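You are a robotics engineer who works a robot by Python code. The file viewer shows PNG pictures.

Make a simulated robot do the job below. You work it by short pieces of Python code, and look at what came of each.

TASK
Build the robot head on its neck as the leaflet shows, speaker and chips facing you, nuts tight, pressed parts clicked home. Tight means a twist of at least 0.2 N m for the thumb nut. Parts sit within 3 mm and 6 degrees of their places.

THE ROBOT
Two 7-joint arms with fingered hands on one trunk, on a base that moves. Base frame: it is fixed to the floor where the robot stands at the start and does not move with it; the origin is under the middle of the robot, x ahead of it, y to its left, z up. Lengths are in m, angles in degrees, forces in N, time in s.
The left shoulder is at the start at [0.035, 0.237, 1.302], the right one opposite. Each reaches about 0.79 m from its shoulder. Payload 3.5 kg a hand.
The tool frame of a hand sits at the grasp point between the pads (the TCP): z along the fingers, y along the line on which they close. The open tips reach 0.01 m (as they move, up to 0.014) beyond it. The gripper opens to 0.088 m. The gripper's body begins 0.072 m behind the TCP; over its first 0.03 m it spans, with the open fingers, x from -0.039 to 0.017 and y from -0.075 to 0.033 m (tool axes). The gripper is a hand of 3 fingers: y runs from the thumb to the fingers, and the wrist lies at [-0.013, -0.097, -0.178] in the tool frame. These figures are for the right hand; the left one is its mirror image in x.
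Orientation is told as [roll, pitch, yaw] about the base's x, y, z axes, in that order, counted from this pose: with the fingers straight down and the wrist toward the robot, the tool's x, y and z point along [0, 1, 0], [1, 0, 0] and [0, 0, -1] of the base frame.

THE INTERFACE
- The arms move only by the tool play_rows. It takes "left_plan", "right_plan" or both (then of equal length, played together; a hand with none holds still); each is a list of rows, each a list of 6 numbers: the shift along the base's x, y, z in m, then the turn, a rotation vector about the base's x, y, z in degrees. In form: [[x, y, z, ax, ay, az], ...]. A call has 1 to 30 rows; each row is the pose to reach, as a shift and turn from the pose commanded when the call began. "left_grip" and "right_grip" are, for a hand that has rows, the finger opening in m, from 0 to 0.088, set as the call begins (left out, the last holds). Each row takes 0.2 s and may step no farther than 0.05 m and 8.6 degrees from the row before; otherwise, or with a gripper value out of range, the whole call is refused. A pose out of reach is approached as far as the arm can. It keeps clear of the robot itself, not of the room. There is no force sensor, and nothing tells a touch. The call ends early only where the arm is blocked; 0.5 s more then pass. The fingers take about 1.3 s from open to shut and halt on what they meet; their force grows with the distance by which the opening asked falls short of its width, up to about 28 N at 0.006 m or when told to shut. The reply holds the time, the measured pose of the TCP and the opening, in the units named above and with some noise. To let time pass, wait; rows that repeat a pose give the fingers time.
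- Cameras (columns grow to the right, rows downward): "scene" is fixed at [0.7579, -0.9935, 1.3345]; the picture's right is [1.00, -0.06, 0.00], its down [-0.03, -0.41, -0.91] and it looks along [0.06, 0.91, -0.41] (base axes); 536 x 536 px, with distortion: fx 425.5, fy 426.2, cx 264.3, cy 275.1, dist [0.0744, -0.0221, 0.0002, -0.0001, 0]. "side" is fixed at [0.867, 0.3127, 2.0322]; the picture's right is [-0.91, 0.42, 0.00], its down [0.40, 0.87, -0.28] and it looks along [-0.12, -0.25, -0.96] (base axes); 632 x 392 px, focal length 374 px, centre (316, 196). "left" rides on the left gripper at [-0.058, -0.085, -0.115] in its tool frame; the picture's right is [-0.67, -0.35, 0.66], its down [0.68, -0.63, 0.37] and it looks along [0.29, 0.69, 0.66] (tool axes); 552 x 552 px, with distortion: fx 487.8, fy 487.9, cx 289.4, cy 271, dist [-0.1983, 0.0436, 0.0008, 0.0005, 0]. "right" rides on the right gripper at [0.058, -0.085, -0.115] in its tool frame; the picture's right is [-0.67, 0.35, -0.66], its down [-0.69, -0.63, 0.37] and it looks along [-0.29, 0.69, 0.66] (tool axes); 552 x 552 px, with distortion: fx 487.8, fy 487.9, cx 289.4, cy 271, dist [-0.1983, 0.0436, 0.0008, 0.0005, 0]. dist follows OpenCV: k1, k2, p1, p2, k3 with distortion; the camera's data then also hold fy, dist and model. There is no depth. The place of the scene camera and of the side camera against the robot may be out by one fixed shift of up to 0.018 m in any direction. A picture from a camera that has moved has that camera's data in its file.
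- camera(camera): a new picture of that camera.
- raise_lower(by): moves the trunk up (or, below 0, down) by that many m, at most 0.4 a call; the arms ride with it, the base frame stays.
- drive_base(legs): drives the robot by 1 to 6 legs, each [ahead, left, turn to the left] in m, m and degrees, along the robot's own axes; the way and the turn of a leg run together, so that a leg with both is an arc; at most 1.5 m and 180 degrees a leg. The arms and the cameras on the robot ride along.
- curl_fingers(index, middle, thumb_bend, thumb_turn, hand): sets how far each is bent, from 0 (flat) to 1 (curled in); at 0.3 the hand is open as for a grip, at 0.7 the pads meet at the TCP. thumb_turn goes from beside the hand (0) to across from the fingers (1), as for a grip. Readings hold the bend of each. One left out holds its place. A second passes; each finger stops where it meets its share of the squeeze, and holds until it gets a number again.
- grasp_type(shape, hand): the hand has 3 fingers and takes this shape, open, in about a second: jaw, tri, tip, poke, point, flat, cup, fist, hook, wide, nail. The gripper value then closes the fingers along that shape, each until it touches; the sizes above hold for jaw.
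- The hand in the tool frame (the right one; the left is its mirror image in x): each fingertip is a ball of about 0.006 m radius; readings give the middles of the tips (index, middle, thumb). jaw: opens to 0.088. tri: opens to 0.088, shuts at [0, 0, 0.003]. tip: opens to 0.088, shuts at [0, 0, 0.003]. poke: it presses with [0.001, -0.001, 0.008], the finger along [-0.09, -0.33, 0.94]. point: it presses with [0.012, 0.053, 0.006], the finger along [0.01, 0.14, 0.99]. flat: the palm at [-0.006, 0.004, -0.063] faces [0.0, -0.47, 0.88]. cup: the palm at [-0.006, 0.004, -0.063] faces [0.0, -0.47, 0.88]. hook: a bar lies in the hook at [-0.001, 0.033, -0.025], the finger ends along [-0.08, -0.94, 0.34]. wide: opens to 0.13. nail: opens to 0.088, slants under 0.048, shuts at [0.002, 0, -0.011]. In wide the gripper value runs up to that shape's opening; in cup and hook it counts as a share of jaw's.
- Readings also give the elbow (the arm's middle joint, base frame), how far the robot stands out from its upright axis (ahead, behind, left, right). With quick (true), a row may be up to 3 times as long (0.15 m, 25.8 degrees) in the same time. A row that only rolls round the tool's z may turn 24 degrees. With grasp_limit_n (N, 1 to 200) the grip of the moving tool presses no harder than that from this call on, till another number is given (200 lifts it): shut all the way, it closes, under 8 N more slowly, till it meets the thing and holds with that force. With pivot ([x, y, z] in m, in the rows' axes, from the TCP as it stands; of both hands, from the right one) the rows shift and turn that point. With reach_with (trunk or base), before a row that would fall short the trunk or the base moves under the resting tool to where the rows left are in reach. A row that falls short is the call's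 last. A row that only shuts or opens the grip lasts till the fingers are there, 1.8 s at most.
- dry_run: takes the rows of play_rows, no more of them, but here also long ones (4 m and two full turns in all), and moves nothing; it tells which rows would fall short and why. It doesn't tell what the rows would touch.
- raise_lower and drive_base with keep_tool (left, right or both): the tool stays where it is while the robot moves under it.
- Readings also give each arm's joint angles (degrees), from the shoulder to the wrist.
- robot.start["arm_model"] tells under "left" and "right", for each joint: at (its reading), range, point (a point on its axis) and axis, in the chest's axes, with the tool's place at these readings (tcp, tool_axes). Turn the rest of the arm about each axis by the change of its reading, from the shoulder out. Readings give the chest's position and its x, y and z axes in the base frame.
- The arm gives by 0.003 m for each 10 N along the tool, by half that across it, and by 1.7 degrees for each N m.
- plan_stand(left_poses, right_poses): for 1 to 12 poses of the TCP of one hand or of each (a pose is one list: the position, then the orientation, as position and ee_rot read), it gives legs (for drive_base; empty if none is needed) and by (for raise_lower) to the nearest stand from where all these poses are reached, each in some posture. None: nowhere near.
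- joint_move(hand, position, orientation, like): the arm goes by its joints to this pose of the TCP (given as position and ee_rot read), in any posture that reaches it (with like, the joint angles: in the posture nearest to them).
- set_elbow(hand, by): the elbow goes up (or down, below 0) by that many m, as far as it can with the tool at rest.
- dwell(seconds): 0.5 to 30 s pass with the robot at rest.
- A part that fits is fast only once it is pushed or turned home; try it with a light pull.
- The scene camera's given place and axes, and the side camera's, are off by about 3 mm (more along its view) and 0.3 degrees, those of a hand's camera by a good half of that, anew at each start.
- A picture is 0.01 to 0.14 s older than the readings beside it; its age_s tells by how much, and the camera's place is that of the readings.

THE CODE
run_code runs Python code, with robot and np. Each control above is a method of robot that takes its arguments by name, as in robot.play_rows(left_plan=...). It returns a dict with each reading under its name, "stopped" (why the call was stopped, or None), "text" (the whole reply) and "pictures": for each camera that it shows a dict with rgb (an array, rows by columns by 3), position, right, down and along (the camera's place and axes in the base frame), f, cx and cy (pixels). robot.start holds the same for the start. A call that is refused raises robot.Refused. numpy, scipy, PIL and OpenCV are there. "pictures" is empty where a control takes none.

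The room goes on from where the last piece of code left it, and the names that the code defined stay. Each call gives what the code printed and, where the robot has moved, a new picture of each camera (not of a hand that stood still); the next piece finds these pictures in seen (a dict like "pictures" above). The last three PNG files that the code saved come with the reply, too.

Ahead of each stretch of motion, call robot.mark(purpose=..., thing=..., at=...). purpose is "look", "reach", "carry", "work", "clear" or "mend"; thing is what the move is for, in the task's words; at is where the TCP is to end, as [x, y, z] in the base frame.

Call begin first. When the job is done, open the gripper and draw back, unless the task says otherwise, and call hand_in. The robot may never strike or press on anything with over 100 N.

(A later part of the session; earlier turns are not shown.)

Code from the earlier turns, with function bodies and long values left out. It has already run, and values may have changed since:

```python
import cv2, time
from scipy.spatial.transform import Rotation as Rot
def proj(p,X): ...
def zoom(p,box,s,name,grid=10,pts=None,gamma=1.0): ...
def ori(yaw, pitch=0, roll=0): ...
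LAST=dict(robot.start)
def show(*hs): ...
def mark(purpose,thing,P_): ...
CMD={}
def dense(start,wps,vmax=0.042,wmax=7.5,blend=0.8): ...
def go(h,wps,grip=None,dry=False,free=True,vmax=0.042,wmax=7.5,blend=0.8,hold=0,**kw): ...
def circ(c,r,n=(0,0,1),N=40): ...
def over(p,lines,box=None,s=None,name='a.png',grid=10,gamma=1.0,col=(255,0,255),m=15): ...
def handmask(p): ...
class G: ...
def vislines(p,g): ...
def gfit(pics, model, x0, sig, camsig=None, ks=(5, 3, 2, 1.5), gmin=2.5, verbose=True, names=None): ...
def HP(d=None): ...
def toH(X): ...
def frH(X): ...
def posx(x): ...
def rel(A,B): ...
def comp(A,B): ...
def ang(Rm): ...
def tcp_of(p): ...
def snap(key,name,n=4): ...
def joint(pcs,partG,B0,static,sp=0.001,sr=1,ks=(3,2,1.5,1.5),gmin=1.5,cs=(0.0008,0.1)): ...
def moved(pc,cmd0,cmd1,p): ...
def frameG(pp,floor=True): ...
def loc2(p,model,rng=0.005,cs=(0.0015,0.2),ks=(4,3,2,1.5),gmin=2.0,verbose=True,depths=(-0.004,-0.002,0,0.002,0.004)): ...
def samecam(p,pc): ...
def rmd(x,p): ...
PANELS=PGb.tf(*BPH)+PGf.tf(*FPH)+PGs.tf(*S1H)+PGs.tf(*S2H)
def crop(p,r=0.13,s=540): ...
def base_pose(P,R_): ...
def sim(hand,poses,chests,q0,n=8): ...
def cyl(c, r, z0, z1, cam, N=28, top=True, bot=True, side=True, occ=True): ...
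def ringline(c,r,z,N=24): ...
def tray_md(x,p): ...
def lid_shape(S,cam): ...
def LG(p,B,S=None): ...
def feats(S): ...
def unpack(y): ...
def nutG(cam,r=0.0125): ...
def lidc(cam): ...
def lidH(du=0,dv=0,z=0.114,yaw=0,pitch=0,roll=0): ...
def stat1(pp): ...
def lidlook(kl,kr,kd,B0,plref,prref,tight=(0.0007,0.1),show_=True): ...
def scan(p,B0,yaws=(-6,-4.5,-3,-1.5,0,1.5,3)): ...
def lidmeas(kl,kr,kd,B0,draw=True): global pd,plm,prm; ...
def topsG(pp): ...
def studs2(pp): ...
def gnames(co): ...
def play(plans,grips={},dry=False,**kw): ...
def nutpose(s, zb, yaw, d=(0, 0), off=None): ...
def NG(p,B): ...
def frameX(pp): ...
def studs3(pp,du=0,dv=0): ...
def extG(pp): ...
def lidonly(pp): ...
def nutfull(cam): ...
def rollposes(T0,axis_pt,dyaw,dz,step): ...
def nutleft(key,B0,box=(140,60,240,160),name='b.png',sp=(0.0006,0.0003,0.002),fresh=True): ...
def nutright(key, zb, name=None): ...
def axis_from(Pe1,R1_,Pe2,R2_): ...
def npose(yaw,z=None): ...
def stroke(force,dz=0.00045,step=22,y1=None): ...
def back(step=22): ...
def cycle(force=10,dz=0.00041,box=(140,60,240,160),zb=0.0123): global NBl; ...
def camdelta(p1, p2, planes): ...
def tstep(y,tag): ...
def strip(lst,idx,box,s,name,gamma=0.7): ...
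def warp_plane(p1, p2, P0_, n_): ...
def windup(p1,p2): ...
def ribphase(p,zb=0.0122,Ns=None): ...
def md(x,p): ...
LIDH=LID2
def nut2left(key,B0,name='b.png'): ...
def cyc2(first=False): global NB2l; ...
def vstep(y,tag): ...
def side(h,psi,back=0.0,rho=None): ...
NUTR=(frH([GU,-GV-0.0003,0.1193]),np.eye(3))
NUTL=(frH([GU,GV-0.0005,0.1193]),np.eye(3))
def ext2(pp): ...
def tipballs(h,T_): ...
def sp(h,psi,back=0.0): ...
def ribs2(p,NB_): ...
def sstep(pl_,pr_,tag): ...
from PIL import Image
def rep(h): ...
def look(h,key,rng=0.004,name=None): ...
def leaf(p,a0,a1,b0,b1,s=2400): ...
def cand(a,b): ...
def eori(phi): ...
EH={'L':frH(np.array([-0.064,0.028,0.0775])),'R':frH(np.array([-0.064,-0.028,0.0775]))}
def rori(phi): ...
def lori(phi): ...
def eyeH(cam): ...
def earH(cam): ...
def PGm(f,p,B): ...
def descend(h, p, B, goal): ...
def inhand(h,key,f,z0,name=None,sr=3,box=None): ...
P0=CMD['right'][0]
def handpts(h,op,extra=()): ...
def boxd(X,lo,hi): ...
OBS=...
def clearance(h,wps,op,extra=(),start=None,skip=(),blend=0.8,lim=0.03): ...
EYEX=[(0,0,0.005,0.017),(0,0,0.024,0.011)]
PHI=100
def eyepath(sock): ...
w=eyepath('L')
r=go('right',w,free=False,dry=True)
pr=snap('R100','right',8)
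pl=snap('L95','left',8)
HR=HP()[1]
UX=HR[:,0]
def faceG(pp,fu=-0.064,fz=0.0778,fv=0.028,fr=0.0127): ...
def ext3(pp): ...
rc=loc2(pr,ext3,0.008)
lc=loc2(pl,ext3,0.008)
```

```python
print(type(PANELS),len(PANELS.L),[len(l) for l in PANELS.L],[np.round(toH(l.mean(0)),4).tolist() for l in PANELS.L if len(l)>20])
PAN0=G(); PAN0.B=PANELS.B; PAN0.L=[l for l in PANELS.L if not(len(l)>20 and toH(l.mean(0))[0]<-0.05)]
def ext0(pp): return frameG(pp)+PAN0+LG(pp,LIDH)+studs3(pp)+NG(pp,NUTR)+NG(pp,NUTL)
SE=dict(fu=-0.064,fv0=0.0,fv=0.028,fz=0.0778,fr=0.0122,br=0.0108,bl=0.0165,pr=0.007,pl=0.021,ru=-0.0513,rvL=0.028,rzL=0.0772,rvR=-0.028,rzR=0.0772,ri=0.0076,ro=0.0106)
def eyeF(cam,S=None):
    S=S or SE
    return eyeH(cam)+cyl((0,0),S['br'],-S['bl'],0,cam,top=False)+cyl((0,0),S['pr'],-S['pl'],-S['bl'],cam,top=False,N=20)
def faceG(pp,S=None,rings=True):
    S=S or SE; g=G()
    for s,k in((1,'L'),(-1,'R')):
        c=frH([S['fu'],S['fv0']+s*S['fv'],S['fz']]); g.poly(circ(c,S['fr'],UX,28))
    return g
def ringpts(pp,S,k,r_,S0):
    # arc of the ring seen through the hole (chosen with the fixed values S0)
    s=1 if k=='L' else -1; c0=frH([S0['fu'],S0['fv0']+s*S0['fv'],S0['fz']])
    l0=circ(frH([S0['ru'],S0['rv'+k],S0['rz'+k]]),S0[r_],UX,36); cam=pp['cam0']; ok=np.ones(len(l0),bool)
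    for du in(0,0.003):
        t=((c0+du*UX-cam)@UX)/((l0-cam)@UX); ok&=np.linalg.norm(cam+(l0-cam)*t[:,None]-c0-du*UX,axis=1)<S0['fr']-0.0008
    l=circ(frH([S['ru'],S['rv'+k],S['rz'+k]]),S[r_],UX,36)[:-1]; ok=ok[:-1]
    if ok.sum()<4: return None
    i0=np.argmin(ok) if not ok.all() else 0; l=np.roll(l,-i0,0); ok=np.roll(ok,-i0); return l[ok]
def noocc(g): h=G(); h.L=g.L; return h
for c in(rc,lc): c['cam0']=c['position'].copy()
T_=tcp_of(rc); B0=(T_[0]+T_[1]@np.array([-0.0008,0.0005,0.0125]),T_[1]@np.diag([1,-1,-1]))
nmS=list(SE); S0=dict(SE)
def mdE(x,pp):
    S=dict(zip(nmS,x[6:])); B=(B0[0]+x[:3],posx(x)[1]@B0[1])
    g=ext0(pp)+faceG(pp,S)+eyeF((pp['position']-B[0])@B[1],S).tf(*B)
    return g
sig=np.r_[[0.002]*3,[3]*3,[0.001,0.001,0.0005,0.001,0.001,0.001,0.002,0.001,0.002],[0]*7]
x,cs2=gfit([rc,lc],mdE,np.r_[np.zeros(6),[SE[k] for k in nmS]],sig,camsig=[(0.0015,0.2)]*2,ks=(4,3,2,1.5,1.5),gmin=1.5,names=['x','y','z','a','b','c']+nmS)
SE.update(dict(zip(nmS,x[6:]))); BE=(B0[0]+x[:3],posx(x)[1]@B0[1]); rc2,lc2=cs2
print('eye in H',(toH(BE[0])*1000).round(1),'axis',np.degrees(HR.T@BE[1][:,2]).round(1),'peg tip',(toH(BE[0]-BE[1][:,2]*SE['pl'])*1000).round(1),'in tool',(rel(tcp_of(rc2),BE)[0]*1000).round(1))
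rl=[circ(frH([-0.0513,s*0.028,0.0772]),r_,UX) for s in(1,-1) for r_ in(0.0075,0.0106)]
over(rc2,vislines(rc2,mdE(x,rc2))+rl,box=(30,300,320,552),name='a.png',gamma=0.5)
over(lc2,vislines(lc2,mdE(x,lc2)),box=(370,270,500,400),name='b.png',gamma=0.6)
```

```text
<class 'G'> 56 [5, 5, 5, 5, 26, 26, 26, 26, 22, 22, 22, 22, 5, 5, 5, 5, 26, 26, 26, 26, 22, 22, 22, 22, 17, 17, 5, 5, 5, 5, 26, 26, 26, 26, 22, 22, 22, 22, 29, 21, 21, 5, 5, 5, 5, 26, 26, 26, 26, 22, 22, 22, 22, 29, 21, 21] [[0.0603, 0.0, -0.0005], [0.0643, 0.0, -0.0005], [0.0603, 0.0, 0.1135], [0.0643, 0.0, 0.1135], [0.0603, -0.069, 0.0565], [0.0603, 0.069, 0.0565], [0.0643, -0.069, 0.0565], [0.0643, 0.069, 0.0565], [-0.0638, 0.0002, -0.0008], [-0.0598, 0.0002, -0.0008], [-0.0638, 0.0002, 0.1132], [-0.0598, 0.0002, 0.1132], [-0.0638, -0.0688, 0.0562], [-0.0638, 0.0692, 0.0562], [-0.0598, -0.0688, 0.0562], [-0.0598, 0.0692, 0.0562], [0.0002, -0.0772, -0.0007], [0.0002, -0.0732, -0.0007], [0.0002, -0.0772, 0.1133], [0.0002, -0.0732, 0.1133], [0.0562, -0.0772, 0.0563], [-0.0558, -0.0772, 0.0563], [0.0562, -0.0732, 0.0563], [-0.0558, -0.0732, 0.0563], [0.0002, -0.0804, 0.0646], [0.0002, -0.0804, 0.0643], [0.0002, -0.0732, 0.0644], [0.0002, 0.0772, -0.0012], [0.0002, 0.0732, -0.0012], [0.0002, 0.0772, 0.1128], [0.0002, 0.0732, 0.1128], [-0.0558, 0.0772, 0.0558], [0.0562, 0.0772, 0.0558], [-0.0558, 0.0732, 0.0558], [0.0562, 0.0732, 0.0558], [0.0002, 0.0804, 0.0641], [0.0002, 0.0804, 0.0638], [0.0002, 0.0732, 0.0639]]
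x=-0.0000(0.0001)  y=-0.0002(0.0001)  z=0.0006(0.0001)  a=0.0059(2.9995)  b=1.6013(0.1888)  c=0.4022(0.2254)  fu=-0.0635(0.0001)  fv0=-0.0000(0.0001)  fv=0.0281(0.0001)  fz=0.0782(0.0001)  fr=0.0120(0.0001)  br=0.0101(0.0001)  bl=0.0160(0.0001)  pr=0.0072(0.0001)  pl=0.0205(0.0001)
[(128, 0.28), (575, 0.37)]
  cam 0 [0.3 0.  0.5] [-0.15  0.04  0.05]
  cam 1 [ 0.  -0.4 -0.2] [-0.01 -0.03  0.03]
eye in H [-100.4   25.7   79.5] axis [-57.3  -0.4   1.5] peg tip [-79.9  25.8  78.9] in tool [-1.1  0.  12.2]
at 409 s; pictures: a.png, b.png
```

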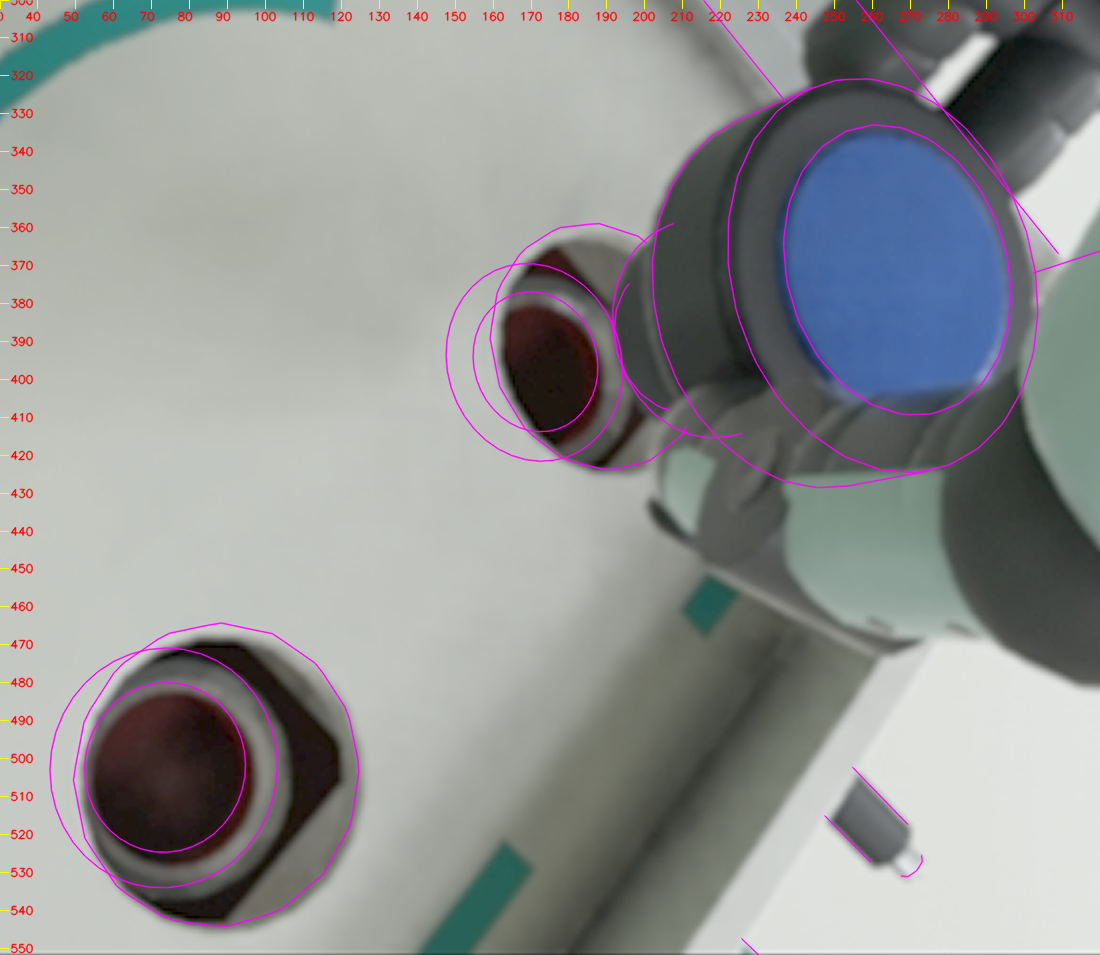

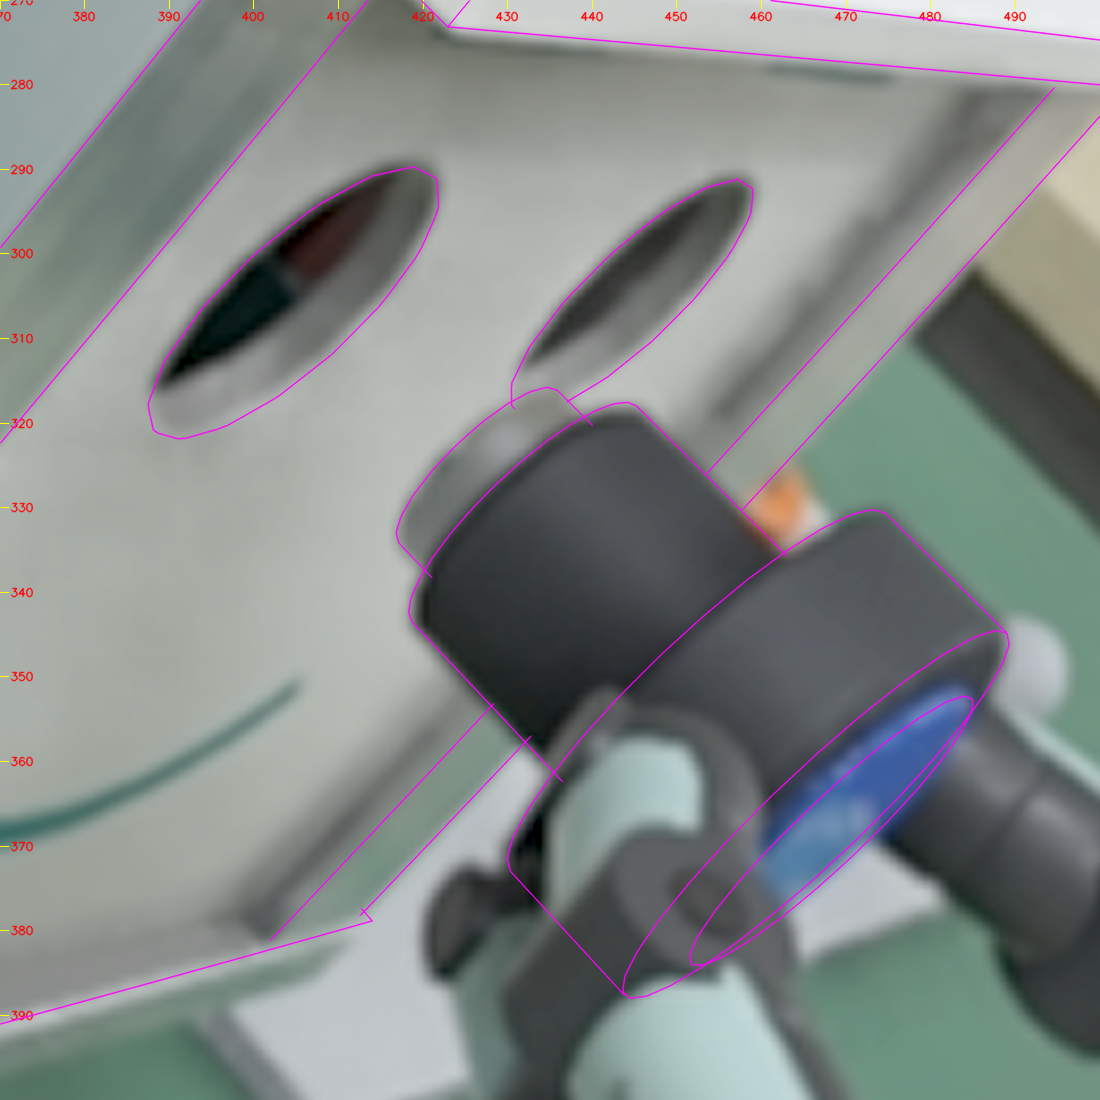

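```python
print([(np.round(toH(b[0]),4).tolist(),np.round(b[1],4).tolist()) for b in PAN0.B])
PAN1=G(); PAN1.L=PAN0.L; PAN1.B=[((b[0]+0.0015*UX,b[1]*np.where(b[1]<0.003,0.3,1),b[2]) if toH(b[0])[0]<-0.05 else b) for b in PAN0.B]
def ext0(pp): return frameG(pp)+PAN1+LG(pp,LIDH)+studs3(pp)+NG(pp,NUTR)+NG(pp,NUTL)
Image.fromarray((rc['rgb']*(0.4+0.6*~handmask(rc)[...,None])).astype(np.uint8)).save('c.png')
x,cs2=gfit([rc2,lc2],mdE,x,sig,camsig=[(0.0015,0.2)]*2,ks=(6,5,4,3,2,1.5,1.5),gmin=1.5,names=['x','y','z','a','b','c']+nmS)
SE.update(dict(zip(nmS,x[6:]))); BE=(B0[0]+x[:3],posx(x)[1]@B0[1]); rc2,lc2=cs2
print('eye in H',(toH(BE[0])*1000).round(1),'axis',np.degrees(HR.T@BE[1][:,2]).round(1),'peg tip',(toH(BE[0]-BE[1][:,2]*SE['pl'])*1000).round(1),'in tool',(rel(tcp_of(rc2),BE)[0]*1000).round(1))
over(rc2,vislines(rc2,mdE(x,rc2))+rl,box=(30,300,320,552),name='a.png',gamma=0.5)
over(rc2,vislines(rc2,mdE(x,rc2)),box=(0,0,552,552),name='b.png',gamma=0.6,grid=50)
```

```text
[([0.0623, 0.0, 0.0565], [0.002, 0.069, 0.057]), ([-0.0618, 0.0002, 0.0562], [0.002, 0.069, 0.057]), ([0.0002, -0.0752, 0.0563], [0.002, 0.056, 0.057]), ([0.0002, 0.0752, 0.0558], [0.002, 0.056, 0.057])]
x=-0.0001(0.0001)  y=-0.0002(0.0001)  z=0.0006(0.0001)  a=0.0214(2.9995)  b=1.4630(0.1863)  c=0.3737(0.2223)  fu=-0.0637(0.0001)  fv0=0.0003(0.0001)  fv=0.0281(0.0001)  fz=0.0789(0.0001)  fr=0.0123(0.0000)  br=0.0101(0.0001)  bl=0.0160(0.0001)  pr=0.0072(0.0001)  pl=0.0205(0.0001)
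[(150, 0.26), (584, 0.34)]
  cam 0 [0.3 0.1 0.2] [-0.04  0.05  0.03]
  cam 1 [ 0.1  0.  -0.1] [-0.03  0.01 -0.01]
eye in H [-100.5   25.6   79.5] axis [-57.3  -0.3   1.3] peg tip [-79.9  25.7  79. ] in tool [-1.1 -0.2 12. ]
at 409 s; pictures: c.png, a.png, b.png
```

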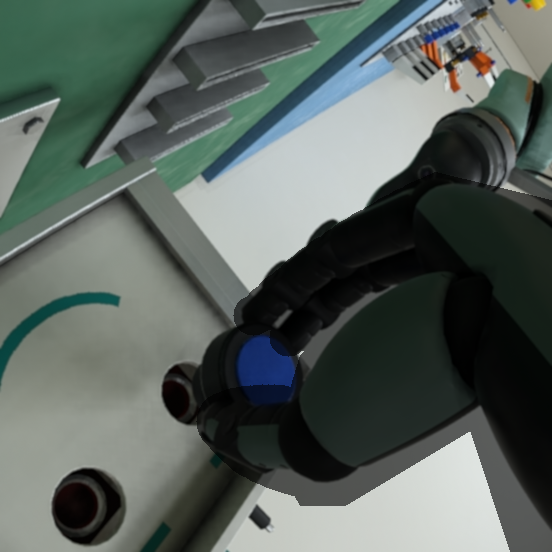

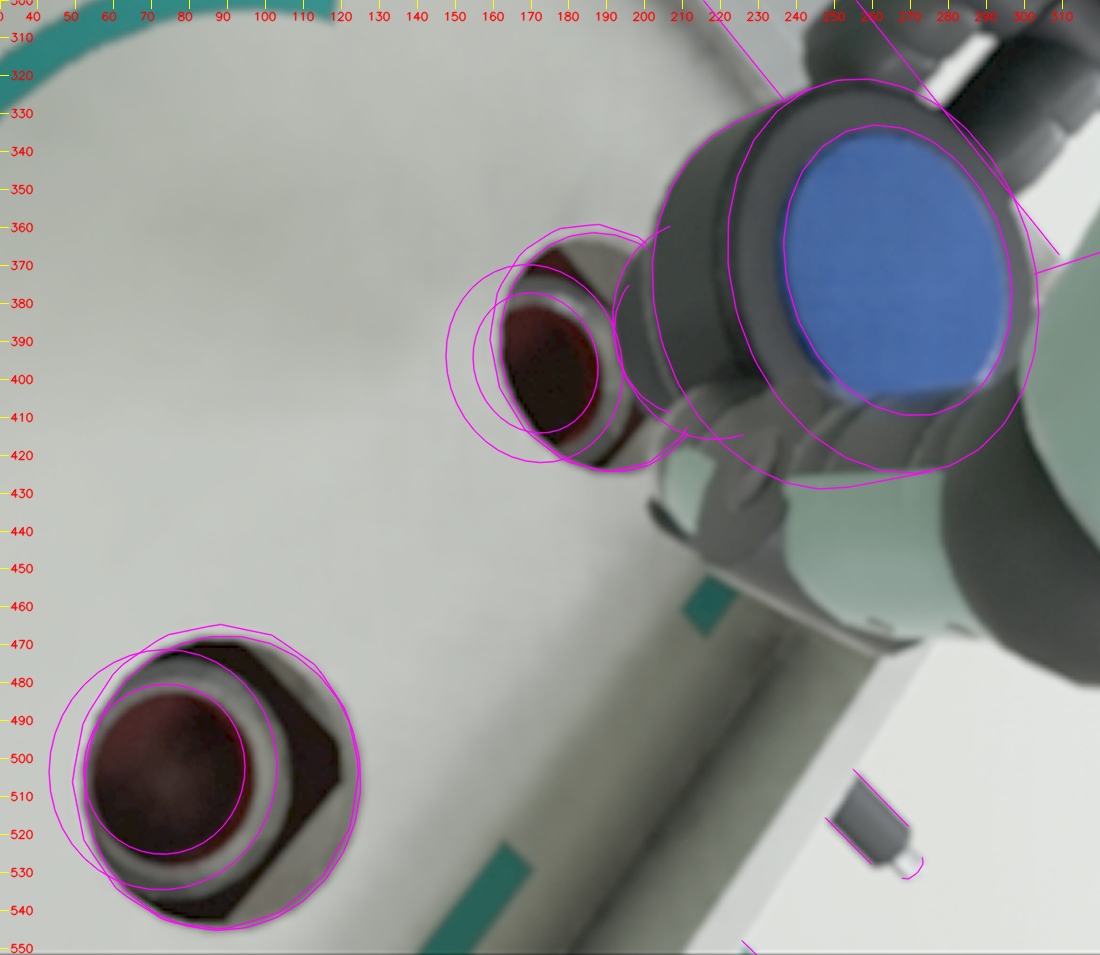

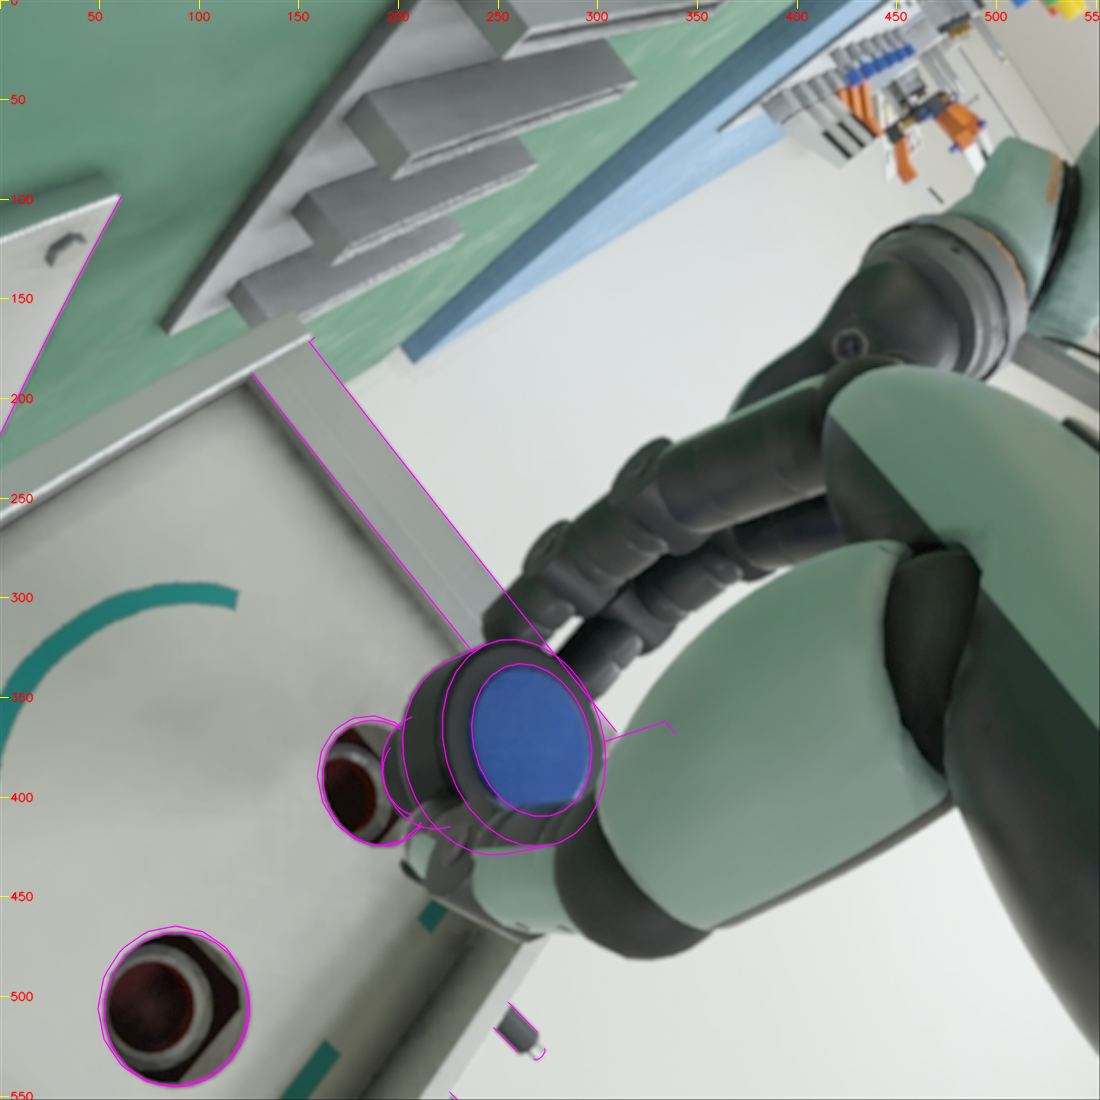

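```python
PAN1.L=[l for l in PANELS.L if not(len(l)>10 and toH(l.mean(0))[0]<-0.05)]
def tightmask(p):
    m=np.zeros((552,552),np.uint8)
    pl_=[(196,440),(198,408),(215,396),(245,396),(292,396),(300,355),(285,333),(268,322),(236,324),(238,298),(262,255),(325,215),(405,185),(435,172),(552,200),(552,552),(510,552),(470,430),(345,495),(300,490),(255,480),(215,455)]
    cv2.fillPoly(m,[np.array(pl_,np.int32)],1); return m>0
rc2['hm']=tightmask(rc2)
def mdE(x,pp):
    S=dict(zip(nmS,x[6:])); B=(B0[0]+x[:3],posx(x)[1]@B0[1])
    g=ext0(pp)+faceG(pp,S)+eyeF((pp['position']-B[0])@B[1],S).tf(*B)
    return g
x,cs2=gfit([rc2,lc2],mdE,x,sig,camsig=[(0.0015,0.2)]*2,ks=(4,3,2,1.5,1.5),gmin=1.5,names=['x','y','z','a','b','c']+nmS)
SE.update(dict(zip(nmS,x[6:]))); BE=(B0[0]+x[:3],posx(x)[1]@B0[1]); rc2,lc2=cs2
print('eye in H',(toH(BE[0])*1000).round(1),'axis',np.degrees(HR.T@BE[1][:,2]).round(1),'peg tip',(toH(BE[0]-BE[1][:,2]*SE['pl'])*1000).round(1),'in tool',(rel(tcp_of(rc2),BE)[0]*1000).round(1))
rc2['cam0']=rc2['position'].copy(); SE.update(rzL=0.0782,rzR=0.0782); S0=dict(SE)
occE=eyeF((rc2['position']-BE[0])@BE[1]).tf(*BE).only_occ()
rn=['ru','rvL','rzL','rvR','rzR','ri','ro']
def mdR(y,pp):
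    S=dict(SE); S.update(dict(zip(rn,y))); g=G()
    for k in'LR':
        for r_ in('ri','ro'):
            l=ringpts(pp,S,k,r_,S0)
            if l is not None: g.poly(l)
    return g+occE
y,_=gfit([rc2],mdR,[SE[k] for k in rn],[0.0003,0.001,0.001,0.001,0.001,0.0005,0.0005],ks=(3,2,1.5,1.5),gmin=1.0,names=rn)
over(rc2,vislines(rc2,mdE(x,rc2))+mdR(y,rc2).L,box=(30,300,320,552),name='a.png',gamma=0.5)
```

```text
x=0.0005(0.0001)  y=0.0001(0.0001)  z=0.0007(0.0001)  a=0.0199(2.9993)  b=2.0766(0.1933)  c=-1.0579(0.2227)  fu=-0.0636(0.0001)  fv0=0.0006(0.0001)  fv=0.0280(0.0001)  fz=0.0790(0.0001)  fr=0.0123(0.0000)  br=0.0101(0.0001)  bl=0.0154(0.0001)  pr=0.0073(0.0001)  pl=0.0200(0.0001)
[(145, 0.29), (554, 0.34)]
  cam 0 [-0.2  0.9  0. ] [-0.03 -0.01 -0.21]
  cam 1 [-0.1 -0.3 -0.3] [-0.03 -0.05  0.04]
eye in H [-99.9  25.9  79.6] axis [-57.3   1.1   2. ] peg tip [-80.   25.5  78.9] in tool [-1.2 -0.3 12.4]
ru=-0.0513(0.0003)  rvL=0.0275(0.0002)  rzL=0.0786(0.0001)  rvR=-0.0277(0.0001)  rzR=0.0785(0.0001)  ri=0.0076(0.0000)  ro=0.0109(0.0001)
[(74, 0.12)]
at 409 s; pictures: a.png
```

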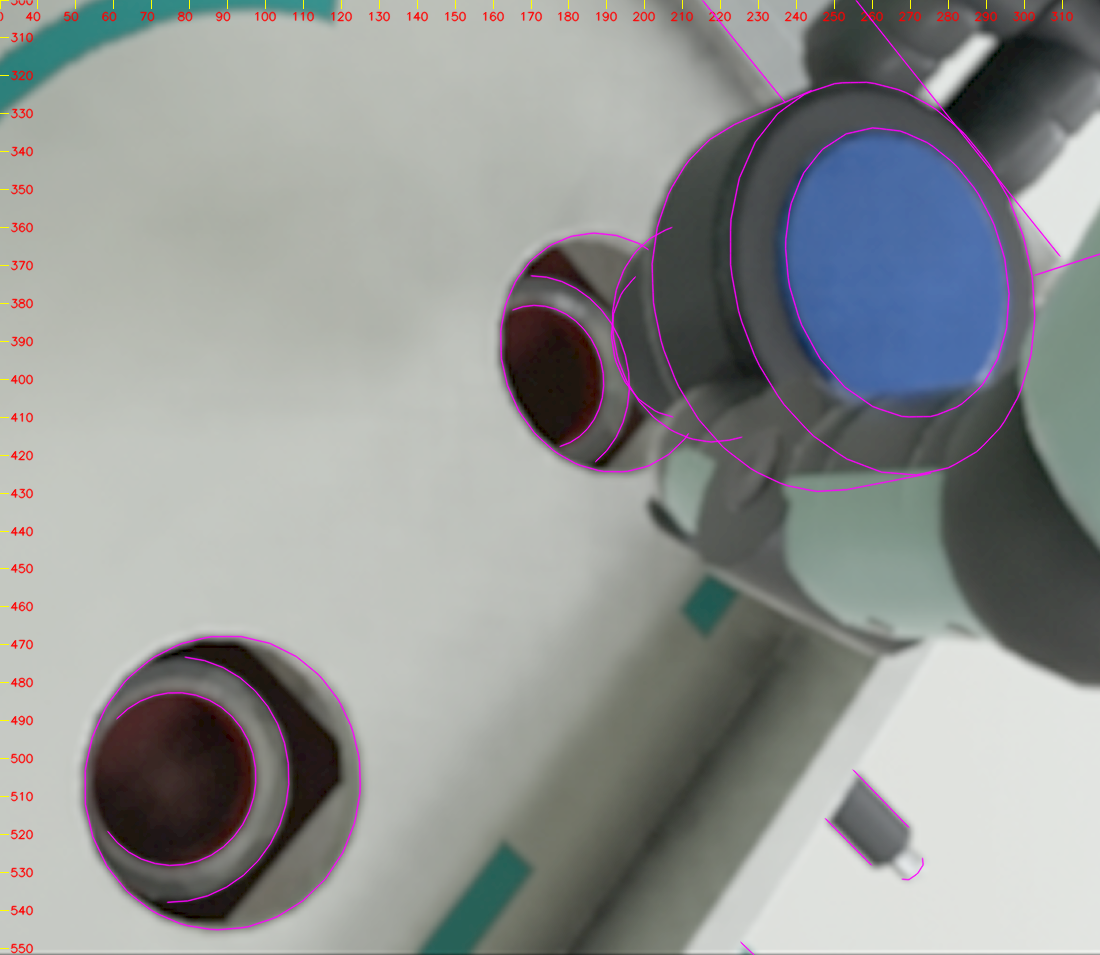

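```python
SE.update(dict(zip(rn,y))); SE.update(bl=0.0157,pl=0.0202)
def align(h,B,goalP,goalAx,share=1.0):
    a=B[1][:,2]; k=np.cross(a,goalAx); Rd=Rot.from_rotvec(share*k/np.linalg.norm(k)*np.arcsin(np.linalg.norm(k))).as_matrix() if np.linalg.norm(k)>1e-9 else np.eye(3)
    T_=TCPM[h]; newT=(goalP+Rd@(T_[0]-B[0]),Rd)
    return (CMD[h][0]+newT[0]-T_[0],Rd@CMD[h][1])
TCPM={}
def fit_eye(kr,kl,Bg,sock,names=('a.png','b.png'),extra=None,rng=0.003,held=True):
    pr=snap(kr,'right',8); pl=snap(kl,'left',8); pr['hm']=tightmask(pr) if held else handmask(pr)
    r_=moved(ER_,ER_['cmd'],CMD['right'],pr); l_=samecam(EL_,pl)
    st_=lambda pp:ext0(pp)+faceG(pp)+(extra(pp) if extra else G())
    oc=lambda pp:st_(pp)+PGm(eyeF,pp,Bg).only_occ()
    r_=loc2(r_,oc,rng,verbose=False); l_=loc2(l_,oc,0.004,verbose=False)
    if held: Bg=comp(tcp_of(r_),INH)
    B,(r_,l_)=joint([r_,l_],lambda pp,B:PGm(eyeF,pp,B),Bg,st_,sp=0.0015,sr=1.5,ks=(4,3,2,1.5,1.5))
    TCPM['right']=tcp_of(r_)
    print('eye in H',(toH(B[0])*1000).round(1),'axis',np.degrees(HR.T@B[1][:,2])[1:].round(1),'peg tip',(toH(B[0]-B[1][:,2]*SE['pl'])*1000).round(1),'in tool',(rel(tcp_of(r_),B)[0]*1000).round(1),'tcp',(toH(tcp_of(r_)[0])*1000).round(1))
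    if names:
        over(r_,vislines(r_,st_(r_)+PGm(eyeF,r_,B)),box=(60,280,340,552),s=3.2,name=names[0],gamma=0.5)
        over(l_,vislines(l_,st_(l_)+PGm(eyeF,l_,B)),box=(370,265,500,385),s=7,name=names[1],gamma=0.6)
    return B,r_,l_
ER_=dict(rc2); ER_['cmd']=CMD['right']; EL_=dict(lc2); TCPM['right']=tcp_of(rc2); INH=rel(tcp_of(rc2),BE)
gp=frH([-0.0745,0.0279,0.0786]); tg=align('right',BE,gp,-UX,0.7); print(((tg[0]-CMD['right'][0])*1000).round(1),ang(tg[1],CMD['right'][1]) if False else '')
mid=(tg[0]-0.014*UX,tg[1])
go('right',[(*mid,0.012),(*tg,0.008)],free=False,blend=0.3)
B1,r1,l1=fit_eye('R101','L96',(gp,BE[1]),'L')
```

```text
[25.5  1.9 -1.3] 
right 5 rows; at [ 0.571  -0.1601  0.9138] ypr [ 90.5  10.  -91.4] err mm [ 0.9 -0.1  0.1] open 0.0263 t 411.3
fit [ 0.0007  0.0005 -0.0002  0.0047  1.4752 -0.3585] sd [0.0001 0.0001 0.0001 1.4994 0.4081 0.3761]
[(112, 0.24), (475, 0.37)]
  cam 0 [ 0.  0. -0.] [-0.01 -0.01  0.01]
  cam 1 [ 0.  -0.1 -0. ] [-0.01 -0.    0.  ]
eye in H [-73.4  29.5  78.1] axis [0.7 2. ] peg tip [-53.2  29.2  77.3] in tool [-1.   0.2 13.1] tcp [-86.4  29.   76.8]
at 411 s; pictures: scene, right, side, a.png, b.png
```

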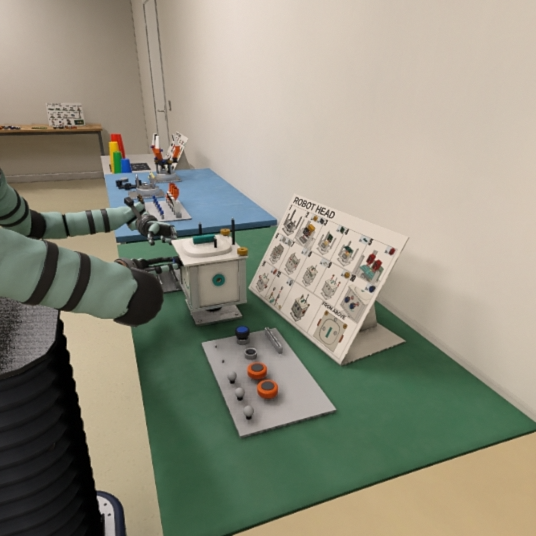

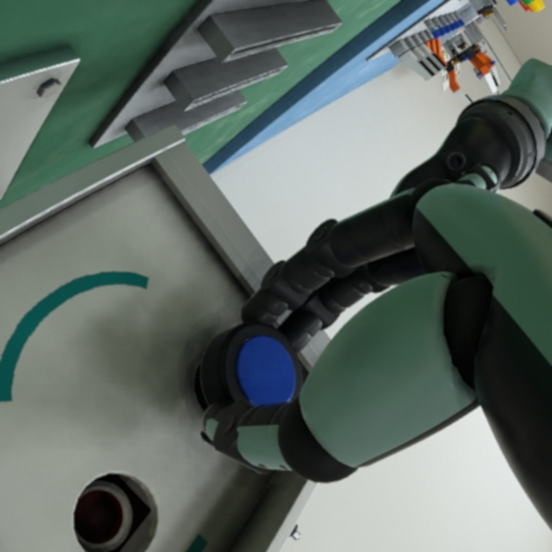

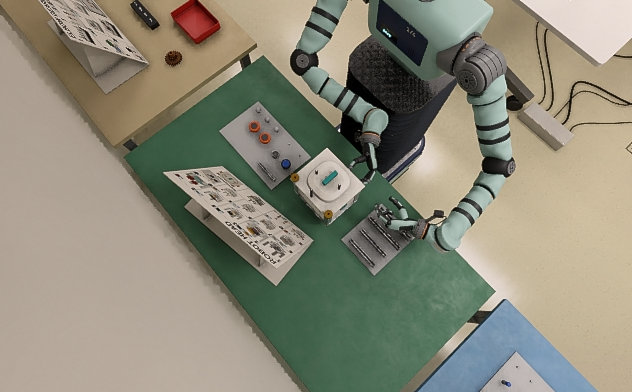

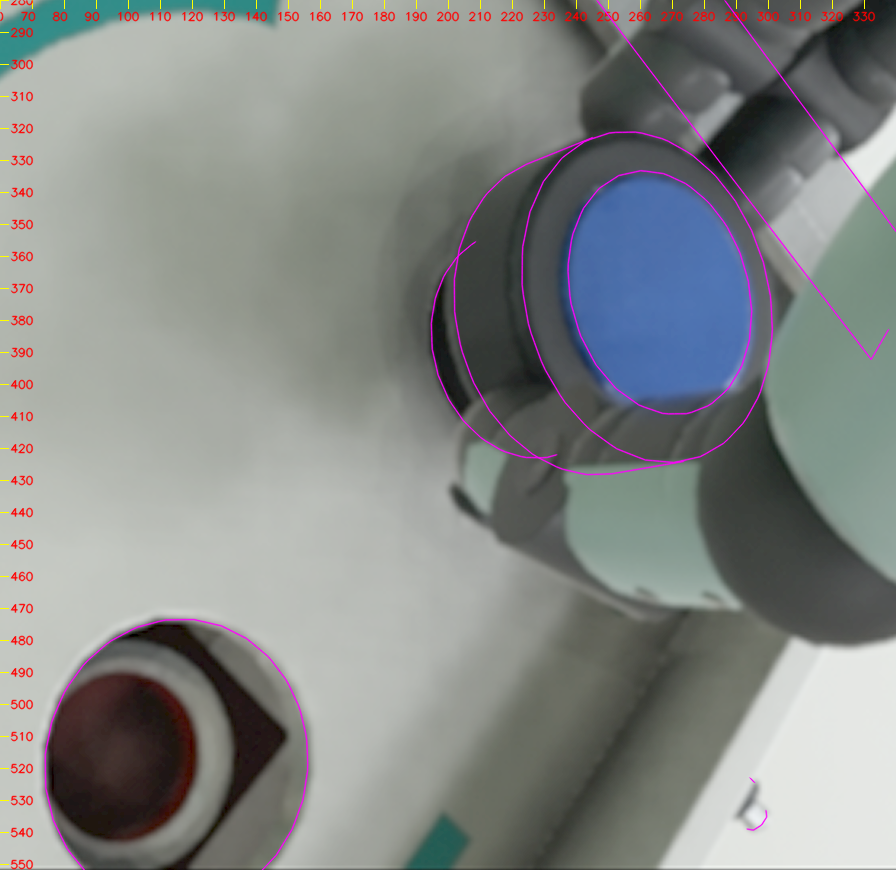

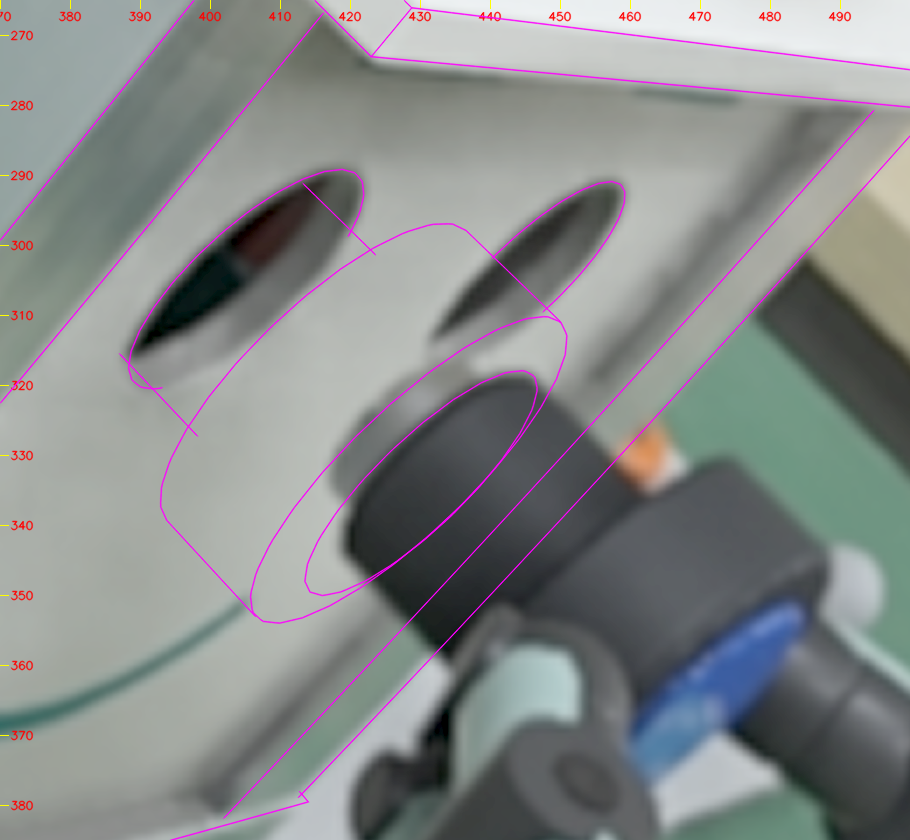

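```python
def fit_eye(kr,kl,Bg,sock,names=('a.png','b.png'),extra=None,rng=0.003,held=True):
    pr=snap(kr,'right',8); pl=snap(kl,'left',8); pr['hm']=tightmask(pr) if held else handmask(pr)
    r_=moved(ER_,ER_['cmd'],CMD['right'],pr); l_=samecam(pl,EL_)
    st_=lambda pp:ext0(pp)+faceG(pp)+(extra(pp) if extra else G())
    oc=lambda pp:st_(pp)+PGm(eyeF,pp,Bg).only_occ()
    r_=loc2(r_,oc,rng,verbose=False); l_=loc2(l_,oc,0.004,verbose=False)
    if held: Bg=comp(tcp_of(r_),INH)
    # the right hand's fingers hide part of the left view
    T_=tcp_of(r_); m=np.zeros((552,552),np.uint8); tp=pr['tips']
    for i,(dx,dy) in enumerate(((0.001,0.014),(-0.003,0.014),(0,-0.008))):
        for s in np.linspace(0,1,12):
            X=T_[0]+T_[1]@(tp[i]+s*np.array([dx,dy*1.2,-0.05])); q=proj(l_,X[None])[0]; rr=(0.0075+0.005*s)*488/np.linalg.norm(X-l_['position'])
            if np.linalg.norm(X-l_['position'])<np.linalg.norm(Bg[0]-l_['position']) or s>0.25: cv2.circle(m,(int(q[0]),int(q[1])),int(rr),1,-1)
    l_['hm']=handmask(l_)|(m>0)
    B,(r_,l_)=joint([r_,l_],lambda pp,B:PGm(eyeF,pp,B),Bg,st_,sp=0.0015,sr=1.5,ks=(4,3,2,1.5,1.5))
    TCPM['right']=tcp_of(r_)
    print('eye in H',(toH(B[0])*1000).round(1),'axis',np.degrees(HR.T@B[1][:,2])[1:].round(1),'peg tip',(toH(B[0]-B[1][:,2]*SE['pl'])*1000).round(1),'in tool',(rel(tcp_of(r_),B)[0]*1000).round(1),'tcp',(toH(tcp_of(r_)[0])*1000).round(1))
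    if names:
        over(r_,vislines(r_,st_(r_)+PGm(eyeF,r_,B)),box=(60,280,340,552),s=3.2,name=names[0],gamma=0.5)
        over(l_,vislines(l_,st_(l_)+PGm(eyeF,l_,B)),box=(370,265,500,385),s=7,name=names[1],gamma=0.6)
    return B,r_,l_
B1,r1,l1=fit_eye('R101','L96',(gp,BE[1]),'L')
```

```text
fit [-0.0001 -0.0002 -0.0004 -0.0077  1.92   -0.3965] sd [0.0001 0.0001 0.0001 1.4994 0.3122 0.2982]
[(111, 0.23), (470, 0.35)]
  cam 0 [ 0. -0.  0.] [-0.    0.01  0.01]
  cam 1 [-0.1 -0.1 -0.1] [-0.01 -0.03  0.02]
eye in H [-74.2  28.7  77.9] axis [0.7 2.5] peg tip [-54.   28.5  77. ] in tool [-0.7 -0.5 12.3] tcp [-86.5  28.9  76.8]
at 411 s; pictures: a.png, b.png
```

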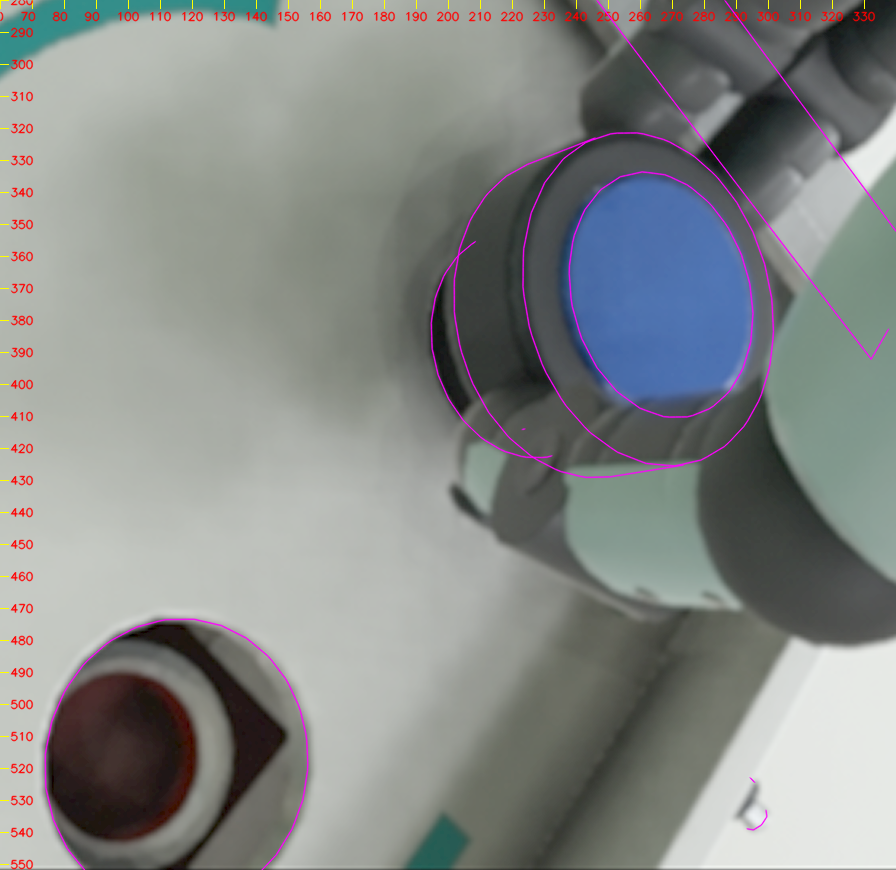

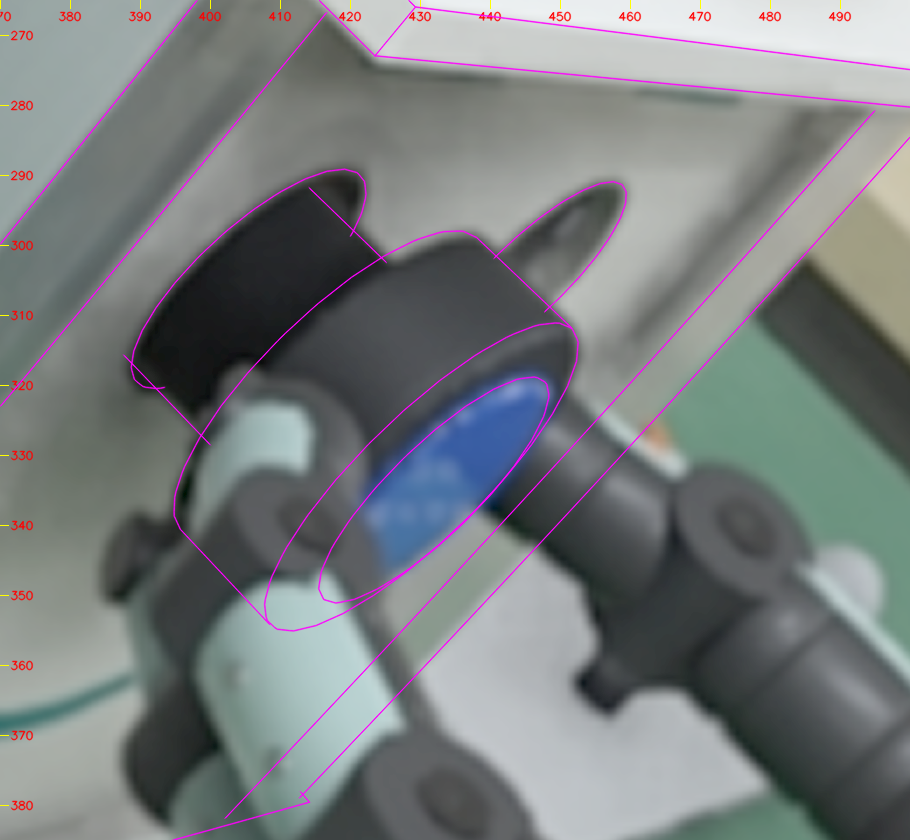

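```python
mark('work','eye',EH['L']+[-0.015,0,0])
Pc,Rc=CMD['right']; P1=Pc+HR@np.array([0.001,-0.0006,0.0012])
play({'right':[(P1,Rc),(P1+0.003*UX,Rc),(P1+0.006*UX,Rc),(P1+0.0085*UX,Rc)]}); rep('right')
B2,r2,l2=fit_eye('R102','L97',(frH([-0.067,0.028,0.0786]),BE[1]),'L')
```

```text
right 412.5 [ 90.5  10.  -91.4] open 0.0264 [[8.7, 17.4, 2.5], [0.3, -21.9, 1.7]]
fit [-0.0006 -0.0005 -0.0002  0.004   2.5643 -0.4985] sd [0.0001 0.0001 0.0001 1.4992 0.3945 0.351 ]
[(106, 0.2), (455, 0.34)]
  cam 0 [ 0. -0. -0.] [-0.01 -0.01  0.01]
  cam 1 [-0.  -0.1  0. ] [ 0.   -0.    0.01]
eye in H [-66.8  28.   79.9] axis [0.8 3.1] peg tip [-46.7  27.7  78.8] in tool [-0.9 -0.8 11.8] tcp [-78.6  28.5  78.5]
at 412 s; pictures: scene, right, side, a.png, b.png
```

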